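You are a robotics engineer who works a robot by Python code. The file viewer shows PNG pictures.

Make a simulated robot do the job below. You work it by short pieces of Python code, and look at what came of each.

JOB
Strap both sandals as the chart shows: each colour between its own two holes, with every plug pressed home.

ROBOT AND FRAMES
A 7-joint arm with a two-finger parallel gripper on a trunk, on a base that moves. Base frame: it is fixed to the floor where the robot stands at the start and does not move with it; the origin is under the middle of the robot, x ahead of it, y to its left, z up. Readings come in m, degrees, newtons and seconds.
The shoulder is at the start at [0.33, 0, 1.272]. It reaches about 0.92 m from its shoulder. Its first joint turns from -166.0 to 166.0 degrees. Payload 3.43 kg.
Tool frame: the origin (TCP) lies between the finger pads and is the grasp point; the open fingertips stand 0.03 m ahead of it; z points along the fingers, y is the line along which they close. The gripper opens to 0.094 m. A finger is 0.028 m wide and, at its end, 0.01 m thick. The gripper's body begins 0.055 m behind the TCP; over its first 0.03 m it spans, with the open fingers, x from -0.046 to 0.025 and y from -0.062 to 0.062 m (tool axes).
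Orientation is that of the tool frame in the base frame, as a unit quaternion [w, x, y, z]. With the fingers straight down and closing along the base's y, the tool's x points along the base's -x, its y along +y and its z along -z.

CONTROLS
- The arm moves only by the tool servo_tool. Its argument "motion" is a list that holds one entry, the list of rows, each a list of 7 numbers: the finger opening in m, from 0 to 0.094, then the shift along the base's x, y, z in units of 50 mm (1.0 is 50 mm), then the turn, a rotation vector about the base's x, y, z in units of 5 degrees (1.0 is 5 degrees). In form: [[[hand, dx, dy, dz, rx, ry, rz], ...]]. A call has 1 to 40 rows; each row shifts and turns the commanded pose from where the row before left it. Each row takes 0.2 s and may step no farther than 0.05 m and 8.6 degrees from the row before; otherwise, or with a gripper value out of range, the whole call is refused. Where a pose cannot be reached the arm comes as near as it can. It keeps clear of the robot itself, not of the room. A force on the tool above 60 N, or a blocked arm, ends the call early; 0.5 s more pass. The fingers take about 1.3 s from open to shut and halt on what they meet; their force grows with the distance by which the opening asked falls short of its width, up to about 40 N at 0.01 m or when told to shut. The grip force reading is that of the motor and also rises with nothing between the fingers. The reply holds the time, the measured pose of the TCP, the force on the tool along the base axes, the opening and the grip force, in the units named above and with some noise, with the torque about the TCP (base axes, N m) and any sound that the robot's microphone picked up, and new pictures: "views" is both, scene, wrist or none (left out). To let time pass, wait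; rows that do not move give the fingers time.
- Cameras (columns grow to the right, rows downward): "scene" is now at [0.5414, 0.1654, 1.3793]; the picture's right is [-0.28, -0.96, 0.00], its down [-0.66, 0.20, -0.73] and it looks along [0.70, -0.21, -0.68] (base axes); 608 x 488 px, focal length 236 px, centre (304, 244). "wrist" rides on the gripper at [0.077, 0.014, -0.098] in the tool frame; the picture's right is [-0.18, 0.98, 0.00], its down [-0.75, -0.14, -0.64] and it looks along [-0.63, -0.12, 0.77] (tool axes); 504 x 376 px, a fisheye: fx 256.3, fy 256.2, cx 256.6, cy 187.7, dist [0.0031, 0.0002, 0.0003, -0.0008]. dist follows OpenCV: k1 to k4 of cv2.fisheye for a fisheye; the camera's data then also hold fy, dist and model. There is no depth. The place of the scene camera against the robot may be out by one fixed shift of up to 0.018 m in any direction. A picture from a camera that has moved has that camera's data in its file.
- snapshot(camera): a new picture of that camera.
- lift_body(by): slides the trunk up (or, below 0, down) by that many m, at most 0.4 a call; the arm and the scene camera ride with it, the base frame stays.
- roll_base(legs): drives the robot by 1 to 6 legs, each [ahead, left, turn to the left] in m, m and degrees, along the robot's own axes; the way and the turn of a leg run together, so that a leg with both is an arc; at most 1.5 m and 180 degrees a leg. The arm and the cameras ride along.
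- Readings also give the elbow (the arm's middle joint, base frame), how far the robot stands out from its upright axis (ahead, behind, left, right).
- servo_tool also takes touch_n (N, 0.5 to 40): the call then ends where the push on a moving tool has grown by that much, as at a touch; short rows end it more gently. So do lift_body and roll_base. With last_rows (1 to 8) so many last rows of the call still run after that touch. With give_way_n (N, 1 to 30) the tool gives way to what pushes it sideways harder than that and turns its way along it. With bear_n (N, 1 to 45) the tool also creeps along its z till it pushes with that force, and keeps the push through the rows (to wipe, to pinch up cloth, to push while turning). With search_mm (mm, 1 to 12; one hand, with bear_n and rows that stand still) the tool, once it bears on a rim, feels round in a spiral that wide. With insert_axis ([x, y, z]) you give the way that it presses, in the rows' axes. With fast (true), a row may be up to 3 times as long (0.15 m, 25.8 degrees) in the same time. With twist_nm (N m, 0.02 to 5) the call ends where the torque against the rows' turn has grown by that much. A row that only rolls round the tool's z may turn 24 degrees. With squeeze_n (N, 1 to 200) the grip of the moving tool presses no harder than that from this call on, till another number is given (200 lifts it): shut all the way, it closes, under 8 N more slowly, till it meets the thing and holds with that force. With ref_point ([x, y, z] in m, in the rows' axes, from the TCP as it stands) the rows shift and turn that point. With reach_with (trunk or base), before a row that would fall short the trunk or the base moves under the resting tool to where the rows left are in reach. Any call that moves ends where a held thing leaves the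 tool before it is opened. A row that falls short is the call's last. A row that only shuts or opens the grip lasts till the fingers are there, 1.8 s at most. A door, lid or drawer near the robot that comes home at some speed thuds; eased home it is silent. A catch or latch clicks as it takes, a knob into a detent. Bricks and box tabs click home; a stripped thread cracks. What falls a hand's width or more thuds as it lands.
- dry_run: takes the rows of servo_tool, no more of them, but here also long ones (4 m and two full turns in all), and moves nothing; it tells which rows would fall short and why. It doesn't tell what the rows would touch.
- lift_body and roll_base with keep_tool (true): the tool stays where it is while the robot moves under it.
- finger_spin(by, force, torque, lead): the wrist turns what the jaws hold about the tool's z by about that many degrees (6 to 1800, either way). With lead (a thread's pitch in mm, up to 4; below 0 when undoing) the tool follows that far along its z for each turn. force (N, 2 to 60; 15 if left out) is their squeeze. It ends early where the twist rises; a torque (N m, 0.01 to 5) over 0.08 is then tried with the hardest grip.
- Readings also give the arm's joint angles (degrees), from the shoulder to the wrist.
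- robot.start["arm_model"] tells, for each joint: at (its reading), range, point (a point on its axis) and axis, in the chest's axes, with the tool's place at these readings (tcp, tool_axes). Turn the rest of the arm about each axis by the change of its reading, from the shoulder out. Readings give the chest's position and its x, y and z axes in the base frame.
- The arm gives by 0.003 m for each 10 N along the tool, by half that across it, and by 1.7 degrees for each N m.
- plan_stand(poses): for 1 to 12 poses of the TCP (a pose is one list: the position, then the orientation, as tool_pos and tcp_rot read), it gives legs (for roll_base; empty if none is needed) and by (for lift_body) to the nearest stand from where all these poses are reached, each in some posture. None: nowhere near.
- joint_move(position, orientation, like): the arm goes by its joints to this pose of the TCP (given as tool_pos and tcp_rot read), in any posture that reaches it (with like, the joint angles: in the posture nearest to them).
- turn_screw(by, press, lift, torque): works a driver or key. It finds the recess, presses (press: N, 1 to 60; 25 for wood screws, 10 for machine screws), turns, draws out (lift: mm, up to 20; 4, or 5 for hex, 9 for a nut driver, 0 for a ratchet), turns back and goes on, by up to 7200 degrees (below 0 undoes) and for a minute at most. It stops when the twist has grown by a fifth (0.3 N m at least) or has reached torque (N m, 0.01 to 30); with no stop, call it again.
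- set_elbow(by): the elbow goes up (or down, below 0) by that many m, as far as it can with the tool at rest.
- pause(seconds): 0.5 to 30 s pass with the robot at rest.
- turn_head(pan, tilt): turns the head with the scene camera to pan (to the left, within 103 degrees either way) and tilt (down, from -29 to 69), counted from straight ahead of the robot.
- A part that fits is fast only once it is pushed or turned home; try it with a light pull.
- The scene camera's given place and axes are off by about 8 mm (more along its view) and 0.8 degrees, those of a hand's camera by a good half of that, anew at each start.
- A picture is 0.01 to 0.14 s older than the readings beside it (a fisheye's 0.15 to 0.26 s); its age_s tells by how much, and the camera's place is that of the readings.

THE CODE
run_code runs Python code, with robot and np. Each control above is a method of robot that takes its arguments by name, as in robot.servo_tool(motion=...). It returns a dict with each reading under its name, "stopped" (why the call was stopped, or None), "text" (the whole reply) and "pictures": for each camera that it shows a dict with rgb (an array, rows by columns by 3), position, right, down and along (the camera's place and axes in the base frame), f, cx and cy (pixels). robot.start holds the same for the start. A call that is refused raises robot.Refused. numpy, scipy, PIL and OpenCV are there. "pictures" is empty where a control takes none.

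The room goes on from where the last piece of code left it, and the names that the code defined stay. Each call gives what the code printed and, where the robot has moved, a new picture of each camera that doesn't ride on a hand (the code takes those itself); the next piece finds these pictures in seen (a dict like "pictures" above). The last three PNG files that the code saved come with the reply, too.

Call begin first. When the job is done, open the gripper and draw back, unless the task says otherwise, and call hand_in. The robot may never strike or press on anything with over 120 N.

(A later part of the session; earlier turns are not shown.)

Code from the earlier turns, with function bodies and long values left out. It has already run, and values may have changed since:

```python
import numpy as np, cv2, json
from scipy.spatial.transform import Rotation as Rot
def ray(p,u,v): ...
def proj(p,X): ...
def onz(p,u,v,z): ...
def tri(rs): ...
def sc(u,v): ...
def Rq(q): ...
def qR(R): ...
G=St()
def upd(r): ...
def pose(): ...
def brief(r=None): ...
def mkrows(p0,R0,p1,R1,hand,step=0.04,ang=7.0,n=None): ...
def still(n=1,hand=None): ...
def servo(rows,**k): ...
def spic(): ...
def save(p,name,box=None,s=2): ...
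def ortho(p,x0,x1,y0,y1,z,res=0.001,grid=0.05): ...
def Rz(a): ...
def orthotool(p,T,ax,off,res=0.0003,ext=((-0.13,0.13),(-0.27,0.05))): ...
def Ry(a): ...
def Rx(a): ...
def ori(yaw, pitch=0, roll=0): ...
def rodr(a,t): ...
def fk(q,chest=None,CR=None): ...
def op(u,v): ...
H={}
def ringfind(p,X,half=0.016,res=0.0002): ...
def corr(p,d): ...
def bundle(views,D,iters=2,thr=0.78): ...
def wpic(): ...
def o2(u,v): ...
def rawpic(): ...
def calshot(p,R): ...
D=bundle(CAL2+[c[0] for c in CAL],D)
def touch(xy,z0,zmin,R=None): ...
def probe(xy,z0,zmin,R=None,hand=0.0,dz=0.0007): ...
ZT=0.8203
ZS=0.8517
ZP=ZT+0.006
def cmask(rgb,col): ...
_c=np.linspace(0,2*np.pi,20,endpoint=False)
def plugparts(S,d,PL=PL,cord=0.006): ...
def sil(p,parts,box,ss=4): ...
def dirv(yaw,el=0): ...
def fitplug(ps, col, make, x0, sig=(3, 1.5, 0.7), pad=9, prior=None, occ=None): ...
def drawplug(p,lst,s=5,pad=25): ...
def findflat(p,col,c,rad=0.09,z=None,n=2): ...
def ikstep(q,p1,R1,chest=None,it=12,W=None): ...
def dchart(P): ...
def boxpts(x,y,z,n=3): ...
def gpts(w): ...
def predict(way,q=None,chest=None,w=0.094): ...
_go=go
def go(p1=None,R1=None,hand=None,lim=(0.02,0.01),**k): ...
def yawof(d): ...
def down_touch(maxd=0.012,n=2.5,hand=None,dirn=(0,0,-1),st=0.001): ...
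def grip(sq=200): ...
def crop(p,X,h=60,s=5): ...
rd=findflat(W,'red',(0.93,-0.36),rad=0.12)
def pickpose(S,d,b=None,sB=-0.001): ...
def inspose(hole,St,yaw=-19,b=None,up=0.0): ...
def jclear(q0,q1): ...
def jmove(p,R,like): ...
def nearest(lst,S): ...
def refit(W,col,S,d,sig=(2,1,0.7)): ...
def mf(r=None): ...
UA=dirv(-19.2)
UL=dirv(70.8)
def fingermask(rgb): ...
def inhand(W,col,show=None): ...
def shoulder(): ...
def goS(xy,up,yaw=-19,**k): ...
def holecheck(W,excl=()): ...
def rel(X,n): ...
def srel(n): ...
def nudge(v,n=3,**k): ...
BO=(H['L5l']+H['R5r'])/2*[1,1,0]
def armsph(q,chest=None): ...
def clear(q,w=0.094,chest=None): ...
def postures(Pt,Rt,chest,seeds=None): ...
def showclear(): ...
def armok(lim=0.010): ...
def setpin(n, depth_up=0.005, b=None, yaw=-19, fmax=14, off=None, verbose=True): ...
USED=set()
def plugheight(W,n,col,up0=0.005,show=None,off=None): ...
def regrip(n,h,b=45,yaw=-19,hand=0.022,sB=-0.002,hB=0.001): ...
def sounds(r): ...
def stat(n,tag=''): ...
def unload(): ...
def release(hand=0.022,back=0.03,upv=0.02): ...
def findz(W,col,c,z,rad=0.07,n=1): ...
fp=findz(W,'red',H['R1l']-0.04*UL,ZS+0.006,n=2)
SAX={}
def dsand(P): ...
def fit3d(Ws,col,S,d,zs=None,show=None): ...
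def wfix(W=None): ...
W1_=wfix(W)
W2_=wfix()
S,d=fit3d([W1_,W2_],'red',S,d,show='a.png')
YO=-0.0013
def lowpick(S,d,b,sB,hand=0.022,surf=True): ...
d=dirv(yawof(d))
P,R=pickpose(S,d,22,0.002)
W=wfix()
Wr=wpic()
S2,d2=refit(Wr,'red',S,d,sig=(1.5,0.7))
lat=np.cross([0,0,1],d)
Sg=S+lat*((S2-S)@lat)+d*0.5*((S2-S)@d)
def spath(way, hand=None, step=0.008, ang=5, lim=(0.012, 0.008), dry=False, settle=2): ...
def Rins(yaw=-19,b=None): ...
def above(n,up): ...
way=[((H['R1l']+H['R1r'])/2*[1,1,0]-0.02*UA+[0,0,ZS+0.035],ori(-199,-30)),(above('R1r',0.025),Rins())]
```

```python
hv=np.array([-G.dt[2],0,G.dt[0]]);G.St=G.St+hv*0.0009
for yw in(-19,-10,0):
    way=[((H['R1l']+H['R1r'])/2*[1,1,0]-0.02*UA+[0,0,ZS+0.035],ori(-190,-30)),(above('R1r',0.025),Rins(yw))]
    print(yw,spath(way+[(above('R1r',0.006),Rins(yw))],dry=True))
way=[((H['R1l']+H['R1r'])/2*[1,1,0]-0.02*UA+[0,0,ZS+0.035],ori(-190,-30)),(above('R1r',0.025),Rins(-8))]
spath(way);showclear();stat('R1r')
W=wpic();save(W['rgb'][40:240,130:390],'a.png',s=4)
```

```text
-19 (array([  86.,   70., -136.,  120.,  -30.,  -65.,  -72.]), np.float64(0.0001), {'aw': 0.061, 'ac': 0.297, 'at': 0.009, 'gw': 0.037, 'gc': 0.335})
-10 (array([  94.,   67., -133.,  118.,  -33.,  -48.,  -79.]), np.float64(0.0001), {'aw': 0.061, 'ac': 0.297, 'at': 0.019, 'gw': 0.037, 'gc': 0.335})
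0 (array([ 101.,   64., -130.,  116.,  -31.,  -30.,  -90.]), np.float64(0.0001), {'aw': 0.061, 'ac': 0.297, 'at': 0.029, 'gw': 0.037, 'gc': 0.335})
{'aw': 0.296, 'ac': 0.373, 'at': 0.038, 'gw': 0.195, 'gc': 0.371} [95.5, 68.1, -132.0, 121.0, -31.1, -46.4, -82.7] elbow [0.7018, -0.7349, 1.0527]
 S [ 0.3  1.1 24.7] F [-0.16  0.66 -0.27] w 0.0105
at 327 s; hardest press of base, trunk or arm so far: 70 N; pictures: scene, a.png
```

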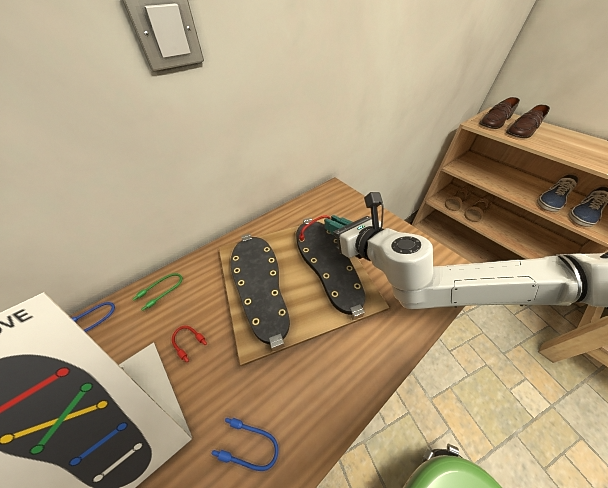

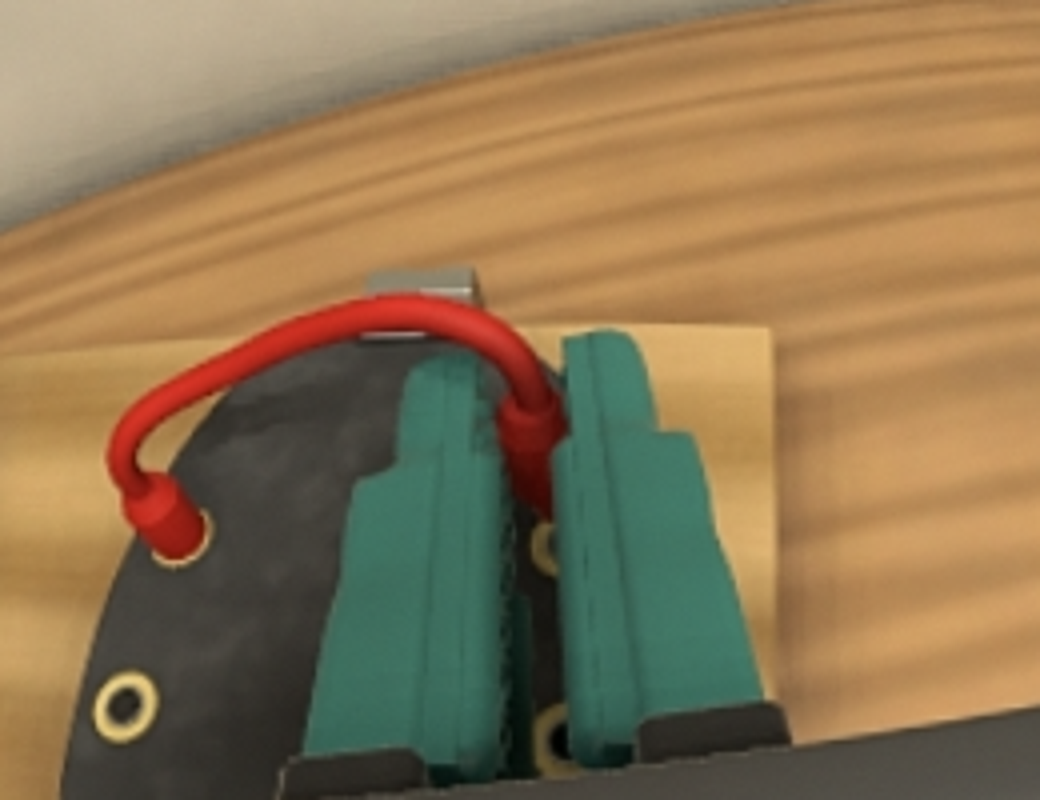

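```python
def setpin(n,yaw=-19,depth_up=0.0055,tilt=0,fmax=14,verbose=False,lim=0.008):
    R=Rins(yaw,G.b+tilt)
    spath([(above(n,0.019),R)],step=0.005,lim=(lim,0.008));spath([(above(n,0.0155),R)],step=0.002,lim=(lim,0.008),settle=3)
    W=wpic();tgt=H[n]+holecheck(W,USED);log=[];G.snap=False
    for i in range(36):
        armok(lim);S=shoulder();up=S[2]-ZS;F=mf()
        if up<depth_up or F[2]>fmax or (up>0.0095 and F[2]>7): break
        dw=pose()[1].apply(G.dt);tip=S+dw*min(0.010,max(up,0))
        e=tgt-tip;e[2]=0;fv=np.clip(F*0.00012,-0.0008,0.0008)*[1,1,0]
        if up>0.0095:
            v=e*0.6 if F[2]<2 else e*0.3+fv*2;dz=-0.0015 if np.linalg.norm(e)<0.0016 else -0.0005
        else: v=fv;dz=-0.0013
        r=nudge(v+[0,0,dz],n=2);G.snap|=('heard' in r)
        log.append('%.1f/%.0f'%(srel(n)[2],mf()[2]))
        if verbose: stat(n)
        if r['stopped']: print('STOP',r['stopped']);nudge([0,0,0.003]);return False
    print(' '.join(log));stat(n,'set');return shoulder()[2]-ZS<0.008
def press(n,yaw=-19,b=45,hand=0.021,fend=22):
    h=shoulder()[2]-ZS;unload();servo(still(4,hand));W=wpic();G.pics=[W['rgb'][90:230,190:330]]
    Pi,Ri,St,d=regrip(n,h,b=b,yaw=yaw,sB=-0.0025)
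    go(Pi+[0,0,0.003],Ri,hand=hand,step=0.005,ang=4,lim=(0.004,0.008),quiet=True);_go(Pi,Ri,fix=2,quiet=True)
    G.St,G.dt=St,d;W=wpic();G.pics.append(W['rgb'][90:230,190:330])
    grip();log=[];w=G.last['gripper_width']
    if not 0.008<w<0.0125: print('odd width',w);return False
    for i in range(22):
        armok();F=mf()
        if F[2]>fend: break
        r=nudge(np.clip(F*0.00008,-0.0006,0.0006)*[1,1,0]+[0,0,-0.0015],n=2)
        log.append('%.1f/%.0f%s'%(srel(n)[2],mf()[2],' '+r['heard'].upper() if 'heard' in r else ''));G.snap|=('heard' in r)
        if r['stopped']: print(r['stopped']);break
    print(' '.join(log));stat(n,'pressed');return G.snap
ok=setpin('R1r',-8)
if ok:
    print('snap',press('R1r',-8));release();USED.add('R1r')
    W=wpic();save(np.hstack(G.pics+[W['rgb'][90:230,150:330]]),'a.png',s=3)
```

```text
rings 6 [ 0.0646 -0.4124  0.    ] [0.13   0.1112 0.    ]
13.7/0 13.1/-0 12.8/0 12.3/2 9.4/4 8.8/4 8.4/5 8.1/7 7.8/7 6.4/9 3.6/11
set S [-1.1  1.1  3.6] F [-2.47  1.72 11.41] w 0.0105   
3.0/3 3.1/6 3.0/9 2.7/11 0.2/9 SNAP -0.9/10 -0.9/14 -1.1/18 -1.0/21 -1.1/23
pressed S [-1.7  0.6 -1.1] F [-2.21  0.33 23.24] w 0.0103   
snap True
at 358 s; hardest press of base, trunk or arm so far: 70 N; pictures: scene, a.png
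```

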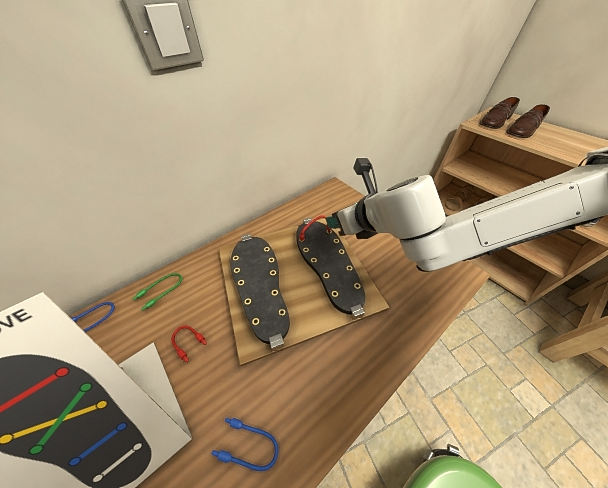

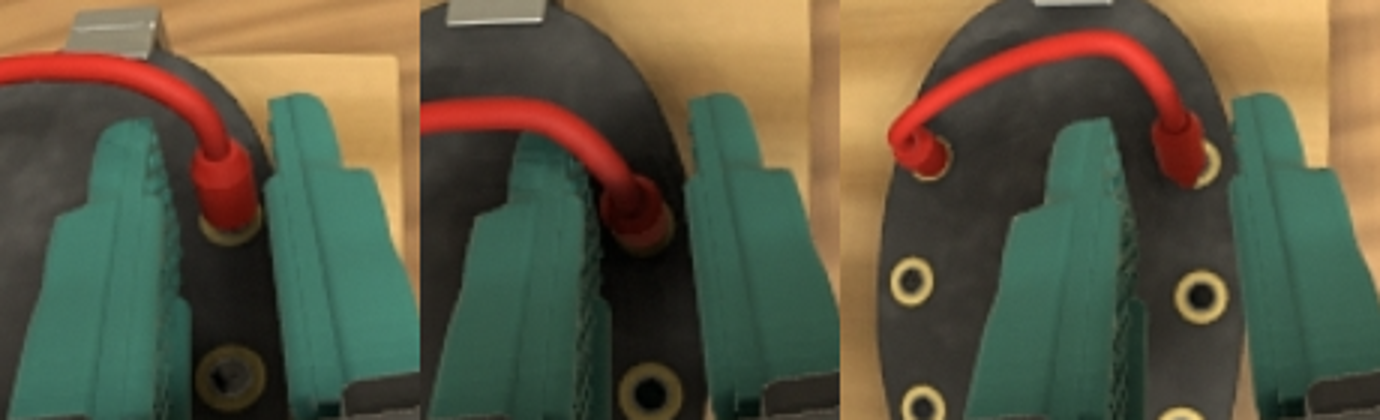

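```python
print(G.last['text'])
Wx=wfix();a=crop(Wx,above('R1r',0.01),40,8)
go(pose()[0]+[-0.01,0.0,0.0],ori(-188,-66),hand=0.06,lim=(0.01,0.01))
Wy=wfix();b=crop(Wy,above('R1r',0.01),40,8)
save(np.hstack([a,b]),'a.png',s=1)
```

```text
time_s: 358.3
tool_pos: [1.1463, -0.576, 0.9266]
tcp_rot: [0.029, 0.921, -0.066, 0.382]
wrist_force: [0.2, 0.8, 0.4]
mean force: [-0.34, 0.12, 0.26]
wrist_torque: [0.0, 0.03, 0.02]
gripper_width: 0.0212
grip_force: 0.2
joint angles: [84.5, 90.9, -128.5, 133.2, 9.1, -52.7, -86.4]
elbow: [0.7685, -0.7641, 1.1957]
joints allow a turn about the tool's z of: [350.0, -120.0]
trunk travel left (down, up): [-0.408, 0.202]
robot x, y, heading: [0.3719, -0.4024, 0.0]
stands out: [0.805, 0.45, 0.34, 0.441]
chest position: [0.7033, -0.3985, 1.2117]
chest axes: [[1.0, 0.0001, -0.0001], [-0.0001, 1.0, 0.0001], [0.0001, -0.0001, 1.0]]
head pan, tilt: [-39.9, 49.9]
heard: pop
hardest press of base, trunk or arm so far: 70 N
stops so far: 1
rings 9 [-0.1401  0.3057  0.    ] [0.1237 0.1007 0.    ]
t 359.4 pos [1.1354, -0.5749, 0.9248] F [-0.2, 0.3, 0.2] w 0.0597 gf 0.1 J [96.4, 74.0, -132.4, 128.4, -25.6, -49.4, -84.4] stop None
rings 6 [-0.8163  0.0067  0.    ] [0.3617 0.8779 0.    ]
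at 359 s; hardest press of base, trunk or arm so far: 70 N; pictures: scene, a.png
```

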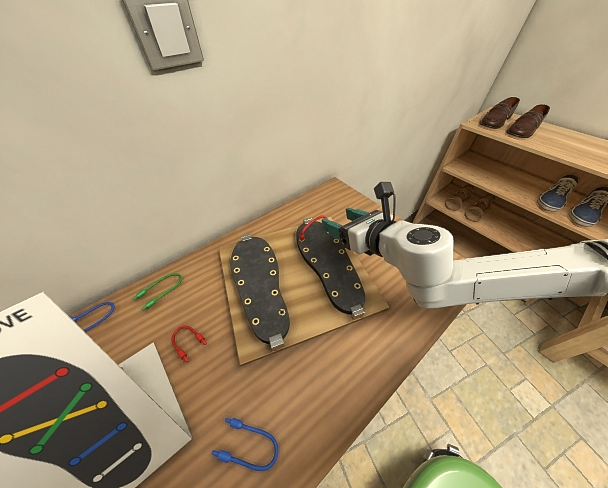

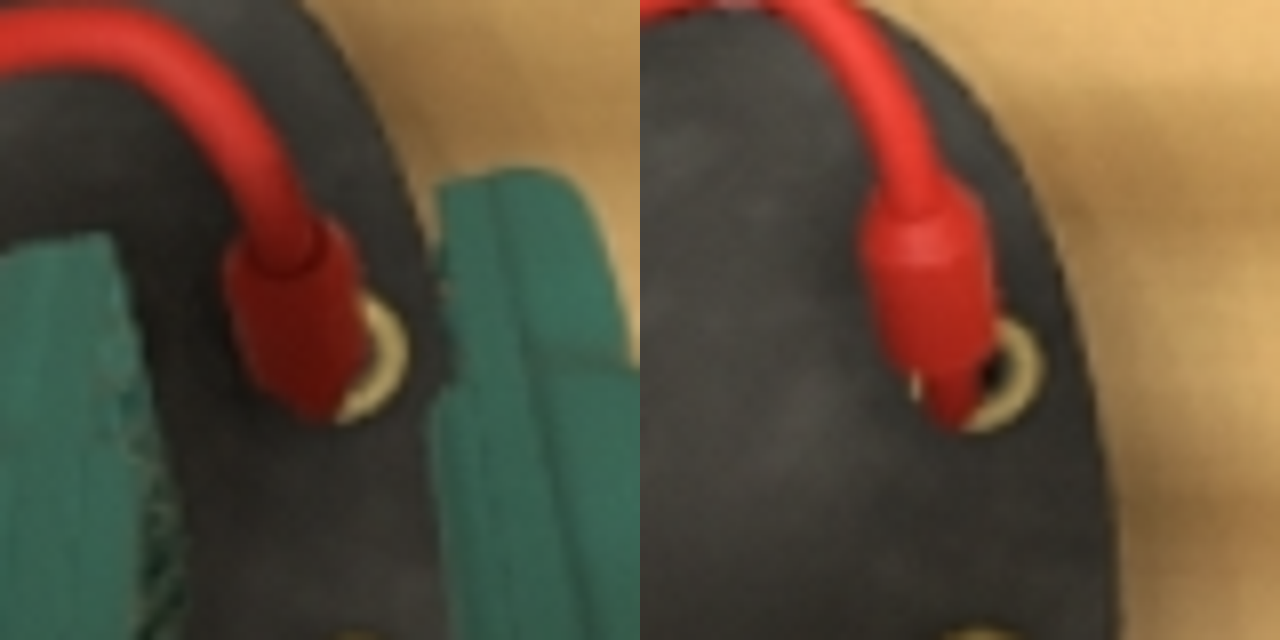

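```python
_servo=servo
def servo(rows,**k):
    r=_servo(rows,**k)
    if 'heard' in r and r['heard']!='snap': print('HEARD',r['heard'],'at',r['time_s'])
    return r
tip,e=tri([ray(Wx,*(proj(Wx,above('R1r',0.01)).astype(int)-40+np.array([318,405])/8)),ray(Wy,*(proj(Wy,above('R1r',0.01)).astype(int)-40+np.array([952-640,412])/8))])
top,e2=tri([ray(Wx,*(proj(Wx,above('R1r',0.01)).astype(int)-40+np.array([285,245])/8)),ray(Wy,*(proj(Wy,above('R1r',0.01)).astype(int)-40+np.array([915-640,200])/8))])
print(rel(tip,'R1r'),rel(top,'R1r'),e,e2)
go([1.15,-0.60,0.935],ori(-160,-55),hand=0.07)
Wz=wfix()
d=(tip-top)/np.linalg.norm(tip-top);S=tip-0.009*d
S,d=fit3d([Wx,Wy,Wz],'red',S,d,show='a.png');print(rel(S,'R1r'),d)
```

```text
[-6.2806  1.339   3.0474] [ 2.4057  2.5292 28.7893] [np.float64(0.00027177141192594797), np.float64(0.0002720250570661784)] [np.float64(0.00030014419383265296), np.float64(0.0003002450822029005)]
t 361.0 pos [1.1515, -0.6002, 0.9362] F [-0.4, -0.1, 0.3] w 0.0694 gf 0.1 J [93.0, 91.7, -129.0, 117.1, -15.8, -7.9, -87.2] stop None
rings 7 [0.1245 0.7277 0.    ] [0.1078 0.168  0.    ]
red S [ 1.1815 -0.5771  0.8602] yaw 167.8 el -77.2 e 0.035 z-ZS 8.5
[-1.2087  2.5688  8.3475] [-0.2165  0.0468 -0.9752]
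at 361 s; hardest press of base, trunk or arm so far: 70 N; pictures: scene, a.png
```

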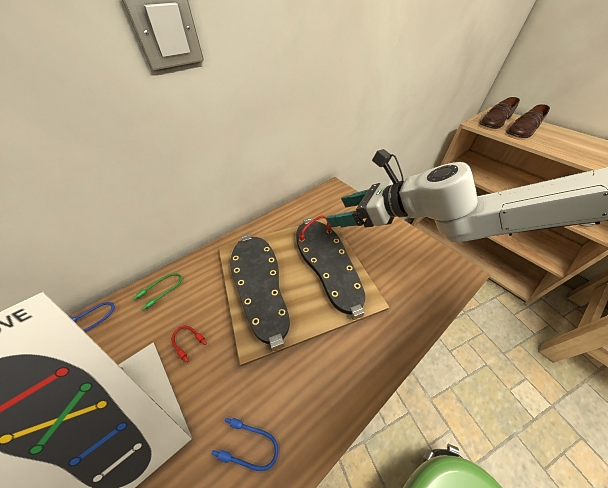

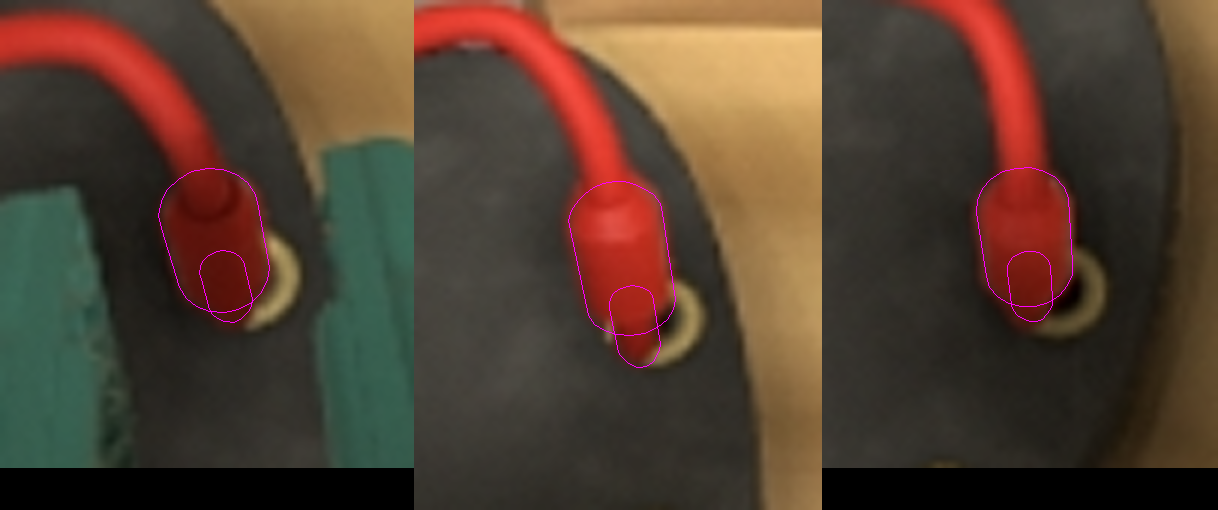

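```python
def grasppose(S,d,tyaw,b,sB=-0.002,hB=0.0):
    # tool heading tyaw (fingers' horizontal direction), plug at relative angle b; B = lower finger corner
    f=dirv(tyaw);lean=np.degrees(np.arctan2(-(d@f),-d[2]))
    R=ori(tyaw-180,-(90-(b+lean)))
    dt=np.array([-np.cos(np.radians(b)),0,np.sin(np.radians(b))]);hv=np.array([-dt[2],0,dt[0]])
    St=np.array([-0.014,YO,0.03])-sB*dt-hB*hv
    return S-R.apply(St),R,St,dt
d=(tip-top)/np.linalg.norm(tip-top);d=(d+np.array([-0.2165,0.0468,-0.9752]));d/=np.linalg.norm(d);S=tip+0.001*UA-0.009*d
P,R,St,dt=grasppose(S,d,5,28,sB=-0.002,hB=0.002)
go(P-0.03*dirv(5)+[0,0,0.005],R,hand=0.026,step=0.01);go(P-0.012*dirv(5),R,step=0.004,fix=1)
W=wfix();a=drawplug(W,[(S,d)],pad=45)
go(P+W['off'],R,step=0.003,fix=2)
W=wfix();b=drawplug(W,[(S,d)],pad=45)
def hcat(ims):
    h=max(i.shape[0] for i in ims);return np.hstack([np.pad(i,((0,h-i.shape[0]),(0,4),(0,0))) for i in ims])
save(hcat([a,b]),'a.png',s=1);showclear()
```

```text
t 362.5 pos [1.1356, -0.582, 0.8998] F [0.2, 1.1, -0.6] w 0.0257 gf 0.2 J [85.2, 95.8, -137.2, 125.9, -7.8, -32.0, -79.4] stop None
t 364.7 pos [1.1539, -0.5799, 0.896] F [-0.3, 0.2, 0.3] w 0.0257 gf 0.0 J [82.4, 95.2, -136.6, 123.3, -6.2, -31.7, -79.0] stop None
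rings 8 [-0.665   0.6655  0.    ] [0.0384 0.0886 0.    ]
t 367.4 pos [1.1646, -0.5801, 0.8969] F [0.6, -0.4, 0.5] w 0.0257 gf 0.0 J [81.1, 95.0, -136.1, 121.9, -5.7, -31.7, -78.9] stop None
rings 8 [-1.3582 -0.2196  0.    ] [0.118  0.1718 0.    ]
{'aw': 0.265, 'ac': 0.407, 'at': 0.092, 'gw': 0.188, 'gc': 0.394} [81.1, 95.0, -136.1, 121.9, -5.7, -31.7, -78.9] elbow [0.7858, -0.7596, 1.2204]
at 367 s; hardest press of base, trunk or arm so far: 70 N; pictures: scene, a.png
```

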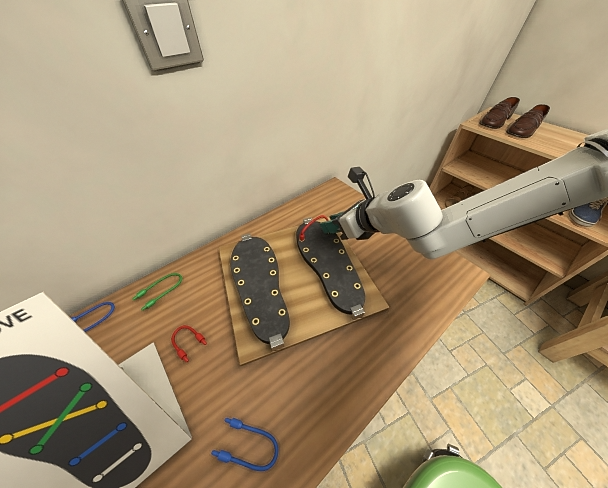

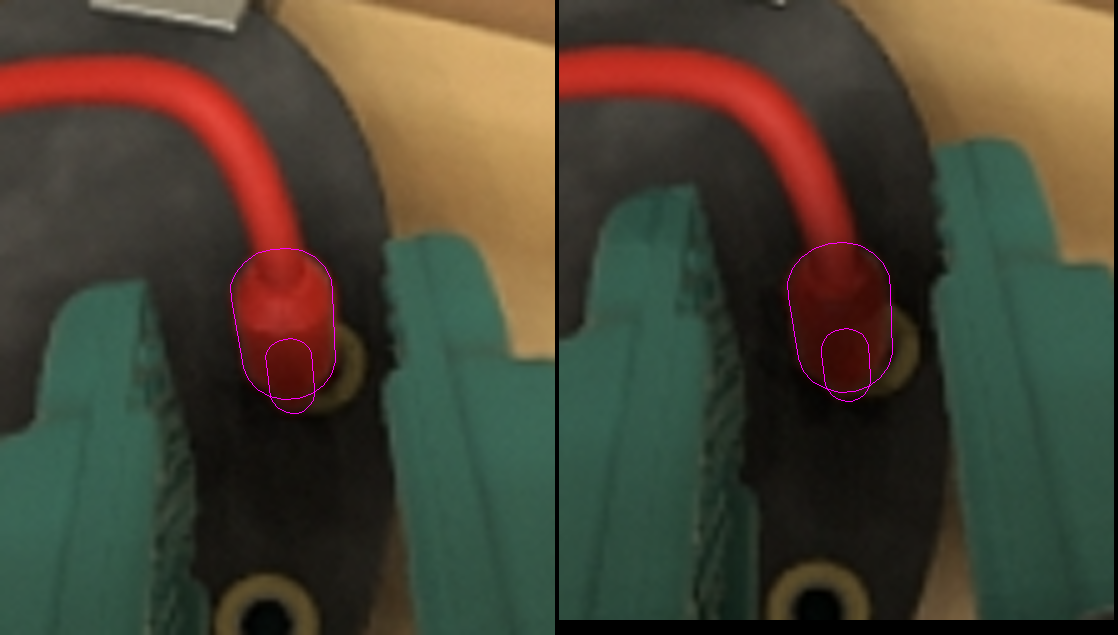

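```python
grip();p,R=pose();print(G.last['gripper_width'])
G.St=R.inv().apply(S+W['off']-p);G.St[1]=YO;G.dt=dt;G.b=28;print(G.St*1000,St*1000)
spath([(shoulder()+[0,0,0.008],R),(above('R1r',0.02),Rins(0))],step=0.004)
W=wpic();p,R=pose();a=drawplug(W,[(shoulder(),R.apply(G.dt))],pad=40)
ok=setpin('R1r',0,verbose=False)
W=wpic();p,R=pose();b=drawplug(W,[(shoulder(),R.apply(G.dt))],pad=40)
save(hcat([a,b]),'a.png',s=1);print(ok)
```

```text
0.0103
[-14.6488  -1.3     32.4481] [-14.827   -1.3     32.7048]
rings 6 [0.0539 0.0862 0.    ] [0.2058 0.24   0.    ]
14.7/0 13.5/-1 10.7/0 10.9/0 8.8/2 8.3/2 7.6/4 5.6/4 5.3/5
set S [-1.4 -1.   5.3] F [1.82 0.31 5.34] w 0.0106   
True
at 379 s; hardest press of base, trunk or arm so far: 70 N; pictures: scene, a.png
```

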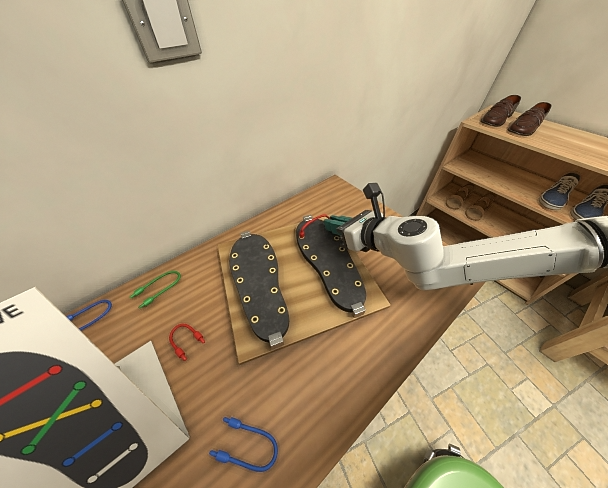

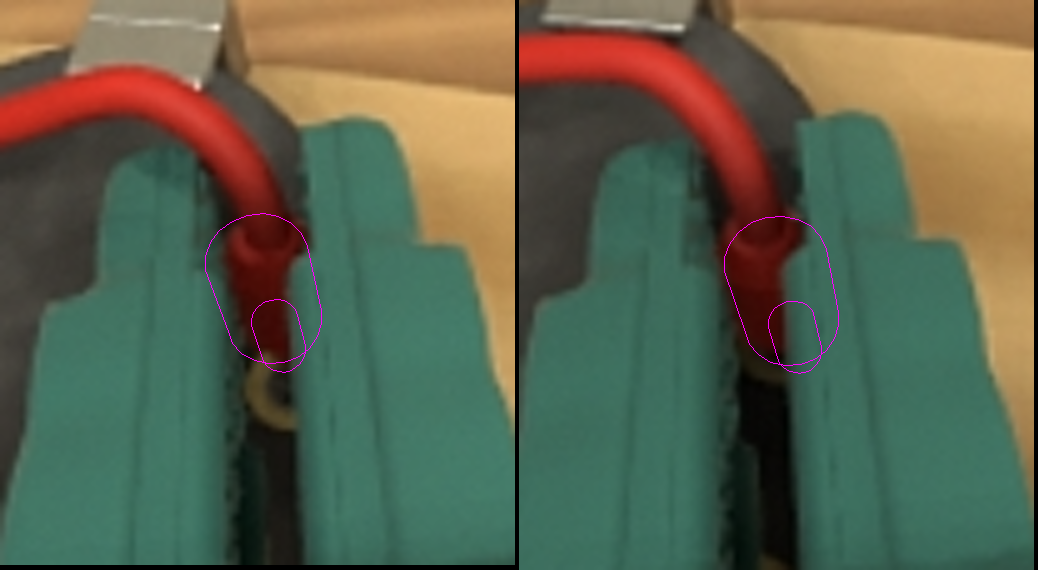

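```python
def push(n,fend=22,lim=0.008):
    log=[]
    for i in range(22):
        armok(lim);F=mf()
        if F[2]>fend: break
        r=nudge(np.clip(F*0.00008,-0.0006,0.0006)*[1,1,0]+[0,0,-0.0015],n=2)
        log.append('%.1f/%.0f%s'%(srel(n)[2],mf()[2],' '+r['heard'].upper() if 'heard' in r else ''));G.snap|=(r.get('heard')=='snap')
        if r['stopped']: print(r['stopped']);break
    print(' '.join(log));stat(n,'pressed');return G.snap
def unload():
    for i in range(5):
        F=mf()
        if F[2]<7 and np.hypot(*F[:2])<4: break
        nudge(np.clip((F-[0,0,4])*[0.00015,0.00015,0.0004],-0.004,0.004),n=3)
def opengrip(hand):
    servo(still(1,hand));servo(still(3,hand))
    if abs(G.last['gripper_width']-hand)>0.002: servo(still(5,hand))
def release(hand=0.021,back=0.035,upv=0.03,n=None):
    unload();opengrip(hand);p,R=pose();f=R.apply([0,0,1.])*[1,1,0];f/=np.linalg.norm(f)
    if n: stat(n,'opened')
    _go(p-0.008*f+[0,0,0.003],hand=hand,step=0.004,quiet=True,settle=0)
    _go(p-back*f+[0,0,0.005],hand=hand,step=0.006,quiet=True,settle=1)
    go(p-(back+0.005)*f+[0,0,upv],hand=hand,step=0.01,quiet=True,lim=(0.004,0.01))
showclear();print(push('R1r'));release(n='R1r')
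W=wfix();save(W['rgb'][60:240,130:370],'a.png',s=4)
```

```text
{'aw': 0.289, 'ac': 0.399, 'at': 0.056, 'gw': 0.194, 'gc': 0.39} [92.2, 77.6, -132.7, 119.8, -26.4, -36.8, -79.1] elbow [0.719, -0.7568, 1.0993]
6.3/7 4.0/9 3.9/12 1.6/10 SNAP 1.2/10 0.9/12 0.9/16 0.8/17 0.7/19 -0.5/23
pressed S [-1.8  0.2 -0.5] F [-0.14  1.46 23.37] w 0.0106   
True
opened S [-1.8  0.3  0.4] F [ 0.17 -0.26 -0.04] w 0.0204   
rings 8 [-0.1966  2.5095  0.    ] [0.2061 0.2113 0.    ]
at 393 s; hardest press of base, trunk or arm so far: 70 N; pictures: scene, a.png
```

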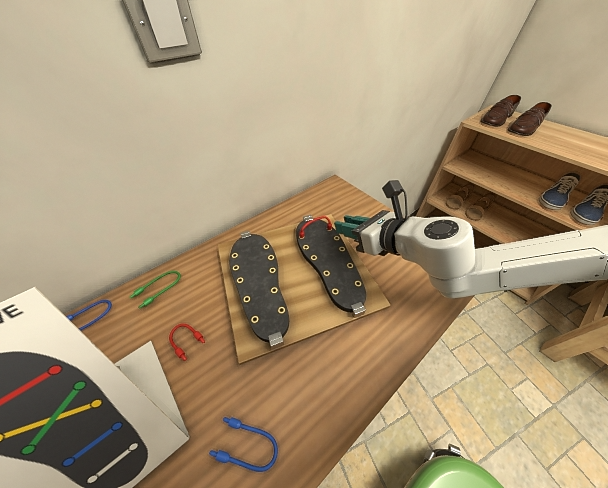

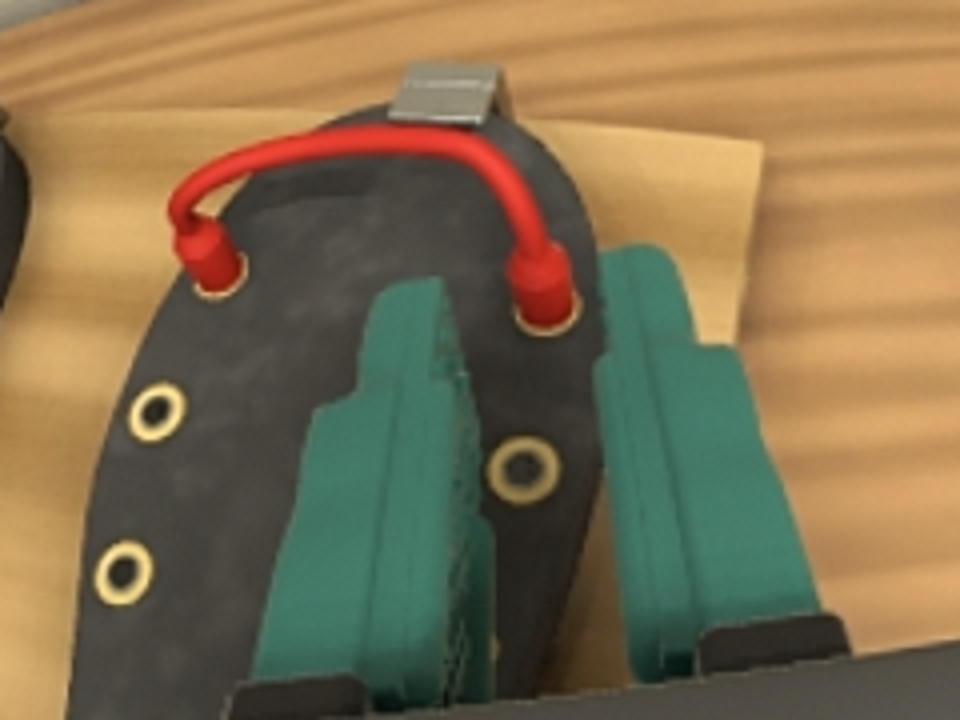

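```python
def wpic():
    servo(still(2))
    p=corr(robot.snapshot(camera='wrist')['pictures']['wrist'],D); p['pose']=pose(); return p
go(pose()[0]+[-0.02,0,0.07],hand=0.06,quiet=True)
go([1.12,-0.42,1.02],ori(-185,-10),quiet=True)
go([1.12,-0.235,0.93],ori(-175,-10),hand=0.06);showclear()
go([1.125,-0.225,0.89],ori(-175,-10),hand=0.06);showclear()
W=wpic();rd=findflat(W,'red',(1.15,-0.18));save(drawplug(W,rd),'a.png',s=1)
for S,d in rd:
    P,R=pickpose(S,d,24,0.0025);print(predict([(P,R)],w=0.028))
```

```text
Traceback (most recent call last):
  File "code58", line 6, in <module>
    go([1.12,-0.42,1.02],ori(-185,-10),quiet=True)
    ~~^^^^^^^^^^^^^^^^^^^^^^^^^^^^^^^^^^^^^^^^^^^^
  File "code22", line 55, in go
    return _go(p1,R1,hand,**k)
  File "code15", line 13, in go
    if 'every row' not in t: raise RuntimeError(t)
                             ^^^^^^^^^^^^^^^^^^^^^
RuntimeError: would fall short: row 4, 5, 6, 7, 8 (row 4: the arm would meet the robot's body; short by 0.011 m and 4.0 degrees; another posture of the arm reaches the last pose; with reach_with the robot looks for a place from which the rows are in reach)
at 394 s; hardest press of base, trunk or arm so far: 70 N; pictures: scene
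```

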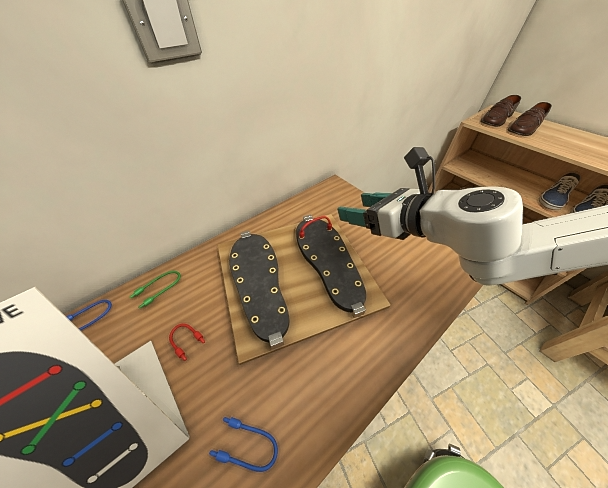

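```python
go([1.16,-0.55,0.99],ori(-185,0),quiet=True)
go([1.13,-0.235,0.93],ori(-175,-5),hand=0.06);showclear()
go([1.13,-0.225,0.89],ori(-175,-5),hand=0.06);showclear()
W=wpic();rd=findflat(W,'red',(1.15,-0.18));save(drawplug(W,rd),'a.png',s=1)
for S,d in rd:
    P,R=pickpose(S,d,24,0.0025);print(predict([(P,R)],w=0.028))
```

```text
t 400.2 pos [1.1306, -0.2385, 0.9314] F [0.4, -0.6, 0.2] w 0.0595 gf 0.2 J [32.6, 91.2, -104.7, 126.2, 77.0, -77.3, -89.4] stop None
{'aw': 0.213, 'ac': 0.059, 'at': 0.165, 'gw': 0.159, 'gc': 0.048} [32.6, 91.2, -104.7, 126.2, 77.0, -77.3, -89.4] elbow [1.0387, -0.5693, 1.2036]
t 401.1 pos [1.1285, -0.2211, 0.8893] F [0.0, 0.1, -0.5] w 0.0595 gf 0.1 J [29.3, 87.5, -109.7, 123.3, 71.3, -75.4, -87.4] stop None
{'aw': 0.214, 'ac': 0.038, 'at': 0.133, 'gw': 0.159, 'gc': 0.034} [29.3, 87.5, -109.7, 123.3, 71.3, -75.4, -87.4] elbow [1.0446, -0.5503, 1.1815]
red [ 1.1389 -0.1624  0.8263] yaw -168.3 sc 0.85 e 0.040
red [ 1.1463 -0.2017  0.8263] yaw -169.2 sc 0.80 e 0.055
(array([   9.,   82., -103.,   83.,  104.,  -87., -119.]), np.float64(0.0), {'aw': 0.084, 'ac': -0.04, 'at': 0.108, 'gw': 0.075, 'gc': 0.021})
(array([  14.,   83., -105.,   86.,  105.,  -87., -121.]), np.float64(0.0001), {'aw': 0.076, 'ac': -0.009, 'at': 0.108, 'gw': 0.067, 'gc': 0.029})
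at 402 s; hardest press of base, trunk or arm so far: 70 N; pictures: scene, a.png
```

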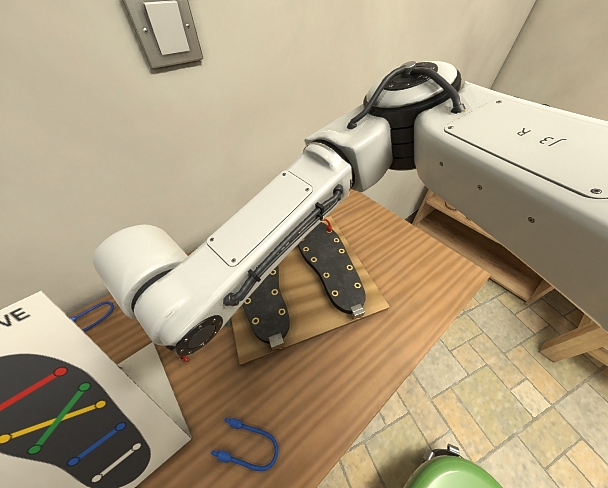

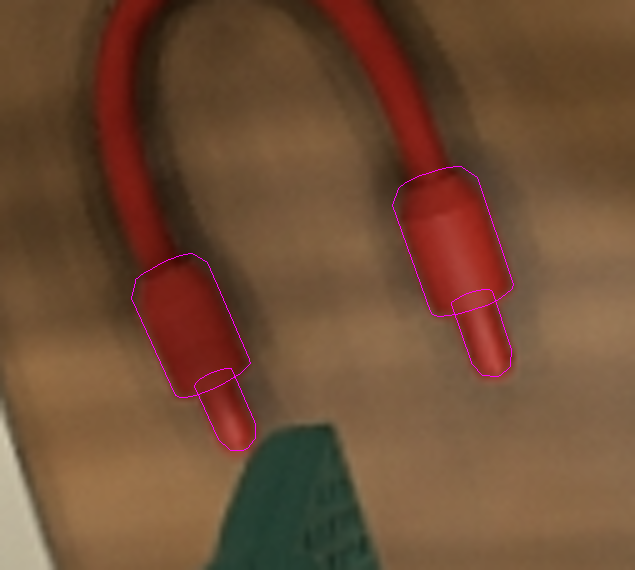

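```python
def flatpick(S,d,pitch=0,roll=0,flip=False,sc=-0.008,clr=0.001,w=0.022):
    yaw=yawof(d)+(180 if flip else 0);R=ori(yaw,pitch,roll)
    C=S+sc*d
    # tip-centre on the line through C along tool z, lowest finger corner just above the surface
    z=R.apply([0,0,1.]);cs=np.array([[x,y,0] for x in(-0.014,0.014) for y in(-w/2-0.009,w/2+0.009)])
    low=R.apply(cs)[:,2].min();t=((S[2]-0.006+clr-low)-C[2])/z[2]
    return C+t*z-0.03*z-YO*R.apply([0,1,0]),R,t
S,d=rd[1]
for pitch in(-8,0,8):
    for roll in(-14,-8,0,8):
        P,R,t=flatpick(S,d,pitch,roll);print(pitch,roll,'%.1f'%(t*1000),predict([(P+[0,0,0.03],R),(P,R)],w=0.022))
```

```text
-8 -14 -1.8 (array([  35.,   80., -111.,  119.,   66.,  -61., -102.]), np.float64(0.0), {'aw': 0.191, 'ac': 0.052, 'at': 0.094, 'gw': 0.134, 'gc': 0.042})
-8 -8 0.3 (array([  31.,   82., -112.,  118.,   65.,  -66.,  -98.]), np.float64(0.0001), {'aw': 0.196, 'ac': 0.047, 'at': 0.102, 'gw': 0.137, 'gc': 0.039})
-8 0 3.1 (array([  26.,   84., -113.,  117.,   65.,  -72.,  -93.]), np.float64(0.0), {'aw': 0.203, 'ac': 0.016, 'at': 0.112, 'gw': 0.141, 'gc': 0.021})
-8 8 0.3 (array([  20.,   86., -115.,  115.,   67.,  -77.,  -89.]), np.float64(0.0), {'aw': 0.209, 'ac': -0.015, 'at': 0.118, 'gw': 0.145, 'gc': 0.004})
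0 -14 0.2 (array([  32.,   81., -108.,  113.,   79.,  -64., -108.]), np.float64(0.0001), {'aw': 0.16, 'ac': 0.05, 'at': 0.097, 'gw': 0.117, 'gc': 0.042})
0 -8 2.2 (array([  29.,   83., -109.,  113.,   78.,  -68., -104.]), np.float64(0.0), {'aw': 0.165, 'ac': 0.043, 'at': 0.105, 'gw': 0.12, 'gc': 0.039})
0 0 5.0 (array([  24.,   85., -111.,  111.,   77.,  -73., -100.]), np.float64(0.0001), {'aw': 0.171, 'ac': 0.011, 'at': 0.116, 'gw': 0.124, 'gc': 0.024})
0 8 2.2 (array([  18.,   87., -112.,  109.,   78.,  -78.,  -97.]), np.float64(0.0002), {'aw': 0.177, 'ac': -0.021, 'at': 0.118, 'gw': 0.127, 'gc': 0.015})
8 -14 -1.8 (array([  29.,   81., -105.,  106.,   90.,  -69., -114.]), np.float64(0.0), {'aw': 0.129, 'ac': 0.043, 'at': 0.102, 'gw': 0.098, 'gc': 0.038})
8 -8 0.3 (array([  26.,   83., -106.,  106.,   89.,  -72., -111.]), np.float64(0.0001), {'aw': 0.133, 'ac': 0.03, 'at': 0.111, 'gw': 0.1, 'gc': 0.035})
8 0 3.1 (array([  21.,   85., -108.,  104.,   88.,  -76., -107.]), np.float64(0.0001), {'aw': 0.139, 'ac': 0.002, 'at': 0.117, 'gw': 0.103, 'gc': 0.026})
8 8 0.3 (array([  16.,   86., -110.,  102.,   88.,  -81., -105.]), np.float64(0.0001), {'aw': 0.145, 'ac': -0.027, 'at': 0.118, 'gw': 0.107, 'gc': 0.018})
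at 402 s; hardest press of base, trunk or arm so far: 70 N; pictures: none, as the robot has not moved
```

```python
def touchgrip(P,R,hand=0.022,sq=200):
    _go(P+[0,0,0.004],R,hand=hand,fix=2,step=0.004,quiet=True)
    for i in range(9):
        armok();e=P-pose()[0];F=mf()
        if F[2]>1.8 or e[2]>0.001: break
        r=nudge(np.r_[e[:2]*0.6,-0.0012],n=3)
        if r['stopped']: raise RuntimeError(r['stopped'])
    print('touch err',(pose()[0]-P)*1000,mf());grip(sq);print('w',G.last['gripper_width'])
    return 0.007<G.last['gripper_width']<0.013
def laydown(S,yaw,L=0.14,drag=0.06):
    # the held plug ends lying at S, pin toward yaw; the rest trails behind it
    R=ori(yaw,0);d=dirv(yaw);P=np.r_[S[:2],ZT+0.03]-0.008*d
    go(P-drag*d+[0,0,L+0.02],R,quiet=True)
    go(P-drag*d+[0,0,L-0.04],R,step=0.012,quiet=True)
    go(P+[0,0,0.012],R,step=0.012,quiet=True)
    go(P+[0,0,0.003],R,step=0.004,quiet=True)
    opengrip(0.022);go(P+[0,0,0.035]+0.01*d,R,hand=0.022,step=0.01,quiet=True);opengrip(0.06)
P,R,t=flatpick(S,d,0,-7)
go(P+[0,0,0.03],R,hand=0.022,quiet=True);showclear()
ok=touchgrip(P,R)
assert ok
go(P+[0,-0.05,0.10],R,step=0.015,quiet=True);showclear()
go([1.12,-0.30,1.06],ori(-180,0),quiet=True)
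go([1.08,-0.66,1.06],ori(-199,0),quiet=True)
STG=np.array([0.99,-0.67,ZP])
laydown(STG,-199,L=0.13,drag=0.06)
W=wpic();rd=findflat(W,'red',STG+0.04*UA,rad=0.12);save(W,'a.png')
```

```text
{'aw': 0.165, 'ac': 0.04, 'at': 0.133, 'gw': 0.12, 'gc': 0.038} [28.8, 85.1, -106.0, 114.4, 80.4, -70.8, -103.9] elbow [1.046, -0.5446, 1.1669]
touch err [ 0.4013  0.0117 -0.4553] [-2.63 -2.37  4.06]
w 0.0104
{'aw': 0.166, 'ac': 0.088, 'at': 0.183, 'gw': 0.12, 'gc': 0.076} [36.6, 92.3, -99.7, 120.6, 89.1, -74.1, -107.2] elbow [1.0223, -0.5894, 1.2162]
!! go: err 0.0064 0.28 None
red [ 1.0712 -0.6281  0.8263] yaw 94.0 sc 0.85 e 0.014
red [ 0.9868 -0.6715  0.8263] yaw 153.8 sc 0.79 e 0.052
at 430 s; hardest press of base, trunk or arm so far: 70 N; pictures: scene, a.png
```

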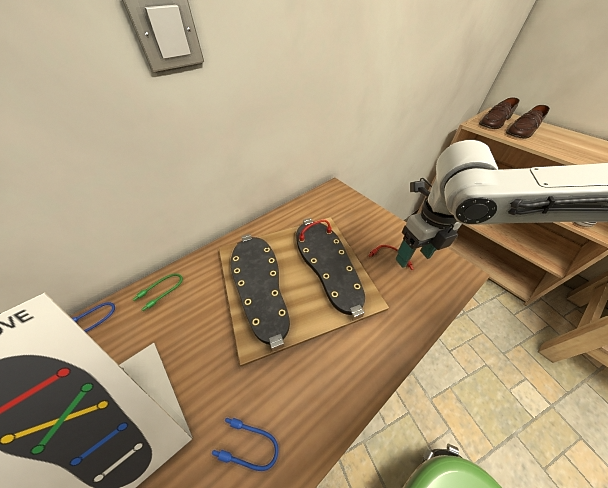

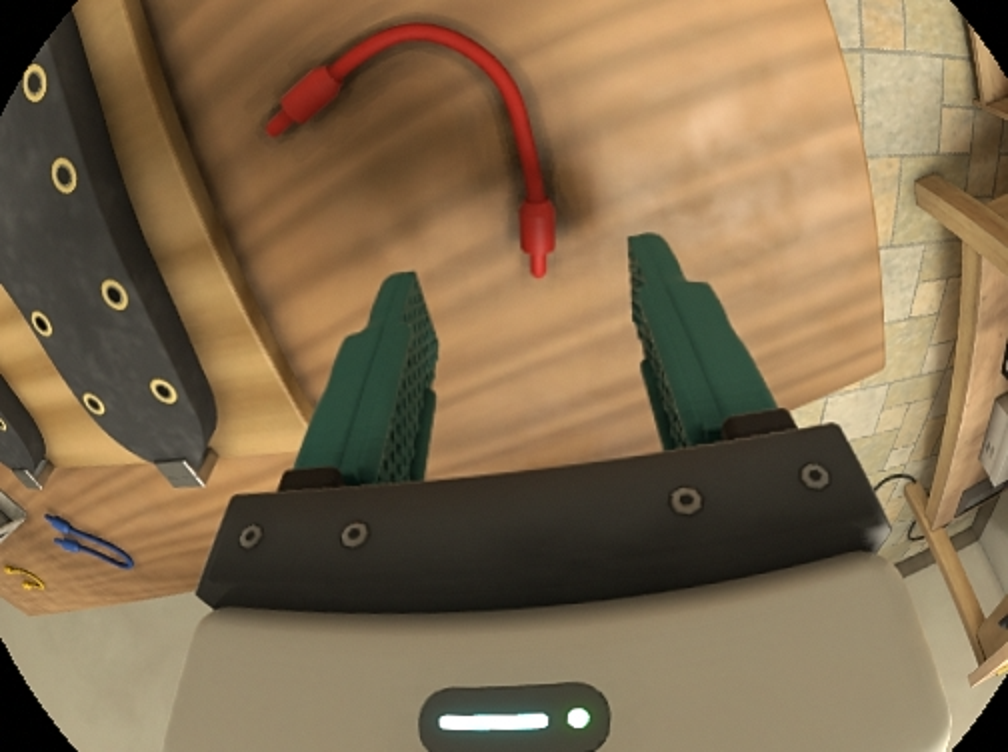

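```python
def plugparts(S,d,PL=PL,cord=0.006):
    d=d/np.linalg.norm(d);a=np.cross(d,[0.3,0.5,0.81]);a/=np.linalg.norm(a);b=np.cross(d,a)
    circ=lambda s,r:S+s*d+r*(np.cos(_c)[:,None]*a+np.sin(_c)[:,None]*b)
    rp,lp,rb,lb=PL['rp'],PL['lp'],PL['rb'],PL['lb']
    return [np.r_[circ(0,rp),circ(lp-rp,rp),circ(lp-0.3*rp,0.71*rp),circ(lp,0.2*rp)],
            np.r_[circ(0,rb),circ(-lb+0.004,rb),circ(-lb,rb-0.0021)],np.r_[circ(-lb,PL['rc']),circ(-lb-cord,PL['rc'])]]
def slantpick(col,S,d,b=25,sB=0.003,hand=0.024,ring=False,look=True):
    if look:
        R=ori(yawof(d),-8);go(S+0.022*d+[0,0,0.062],R,hand=0.06,quiet=True)
        W=wpic();S,d=refit(W,col,S,d);a=drawplug(W,[(S,d)],pad=40,s=4)
    else: a=np.zeros((10,10,3),np.uint8)
    P,R=pickpose(S,d,b,sB)
    go(P+[0,0,0.03],R,hand=hand,step=0.015,ang=5,quiet=True);go(P+[0,0,0.012],R,hand=hand,step=0.006,quiet=True)
    W=wpic();S2,d2=refit(W,col,S,d,sig=(1.5,0.7));lat=np.cross([0,0,1],d);dl=np.clip((S2-S)@lat,-0.003,0.003);da=np.clip((S2-S)@d,-0.003,0.003)
    S=S+lat*dl+d*0.3*da;b_=drawplug(W,[(S,d)],pad=40,s=4)
    lowpick(S,d,b,sB,hand=hand)
    ez=pose()[0][2]-pickpose(S,d,b,sB)[0][2];hv=np.array([-G.dt[2],0,G.dt[0]]);G.St=G.St+hv*0.6*np.clip(ez,-0.002,0.002)
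    w=G.last['gripper_width'];assert 0.008<w<0.0125,w
    spath([(shoulder()+[0,0,0.02],pose()[1])],step=0.006)
    W=wpic();c=drawplug(W,[(shoulder(),pose()[1].apply(G.dt))],pad=40,s=4)
    save(hcat([a,b_,c]),'a.png',s=1)
S,d=nearest(rd,STG)
slantpick('red',S,d)
for n in('L1r','L1l'):
  for yw in(-35,-25,-15,-5,5):
    print(n,yw,spath([(np.array([1.12,-0.6,1.05]),ori(-199,0)),(np.array([1.2,-0.4,1.02]),ori(-199,0)),(above(n,0.09),Rins(yw)),(above(n,0.004),Rins(yw))],dry=True,step=0.03,ang=8))
```

```text
refit [ 0.6183 -1.6865  0.3052] e 0.019
refit [1.4206 1.4519 0.0359] e 0.132
touch: err mm [ 1.0753  1.1791 -0.1059] along -0.5 [-1.02 -0.37  3.28]
grip w 0.0105 along -1.7 [0.79 1.73 4.61]
St [-9.9787 -1.3    35.4195] b 25.2
L1r -35 (array([  33.,   84., -139.,  117.,   14., -102.,  -35.]), np.float64(0.0), {'aw': 0.117, 'ac': 0.106, 'at': 0.03, 'gw': 0.078, 'gc': 0.171})
L1r -25 (array([  41.,   82., -140.,  118.,    0.,  -96.,  -45.]), np.float64(0.0), {'aw': 0.117, 'ac': 0.14, 'at': 0.032, 'gw': 0.078, 'gc': 0.183})
L1r -15 (array([  50.,   78., -138.,  119.,  -12.,  -85.,  -56.]), np.float64(0.0), {'aw': 0.117, 'ac': 0.178, 'at': 0.031, 'gw': 0.078, 'gc': 0.198})
L1r -5 (array([  61.,   73., -135.,  118.,  -22.,  -70.,  -68.]), np.float64(0.0), {'aw': 0.117, 'ac': 0.216, 'at': 0.012, 'gw': 0.078, 'gc': 0.208})
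L1r 5 (array([  73.,   65., -130.,  117.,  -26.,  -52.,  -84.]), np.float64(0.0001), {'aw': 0.117, 'ac': 0.231, 'at': 0.005, 'gw': 0.078, 'gc': 0.213})
L1l -35 (array([  21.,   85., -136.,  110.,   24., -103.,  -33.]), np.float64(0.0), {'aw': 0.117, 'ac': 0.031, 'at': 0.035, 'gw': 0.078, 'gc': 0.115})
L1l -25 (array([  27.,   83., -137.,  113.,   11.,  -98.,  -41.]), np.float64(0.0), {'aw': 0.117, 'ac': 0.065, 'at': 0.025, 'gw': 0.078, 'gc': 0.12})
L1l -15 (array([  35.,   80., -137.,  114.,   -2.,  -90.,  -50.]), np.float64(0.0), {'aw': 0.117, 'ac': 0.101, 'at': 0.019, 'gw': 0.078, 'gc': 0.132})
L1l -5 (array([  45.,   76., -134.,  114.,  -14.,  -78.,  -61.]), np.float64(0.0), {'aw': 0.117, 'ac': 0.139, 'at': 0.016, 'gw': 0.078, 'gc': 0.151})
L1l 5 (array([  55.,   69., -130.,  114.,  -21.,  -63.,  -74.]), np.float64(0.0), {'aw': 0.117, 'ac': 0.177, 'at': 0.021, 'gw': 0.078, 'gc': 0.17})
at 445 s; hardest press of base, trunk or arm so far: 70 N; pictures: scene, a.png
```

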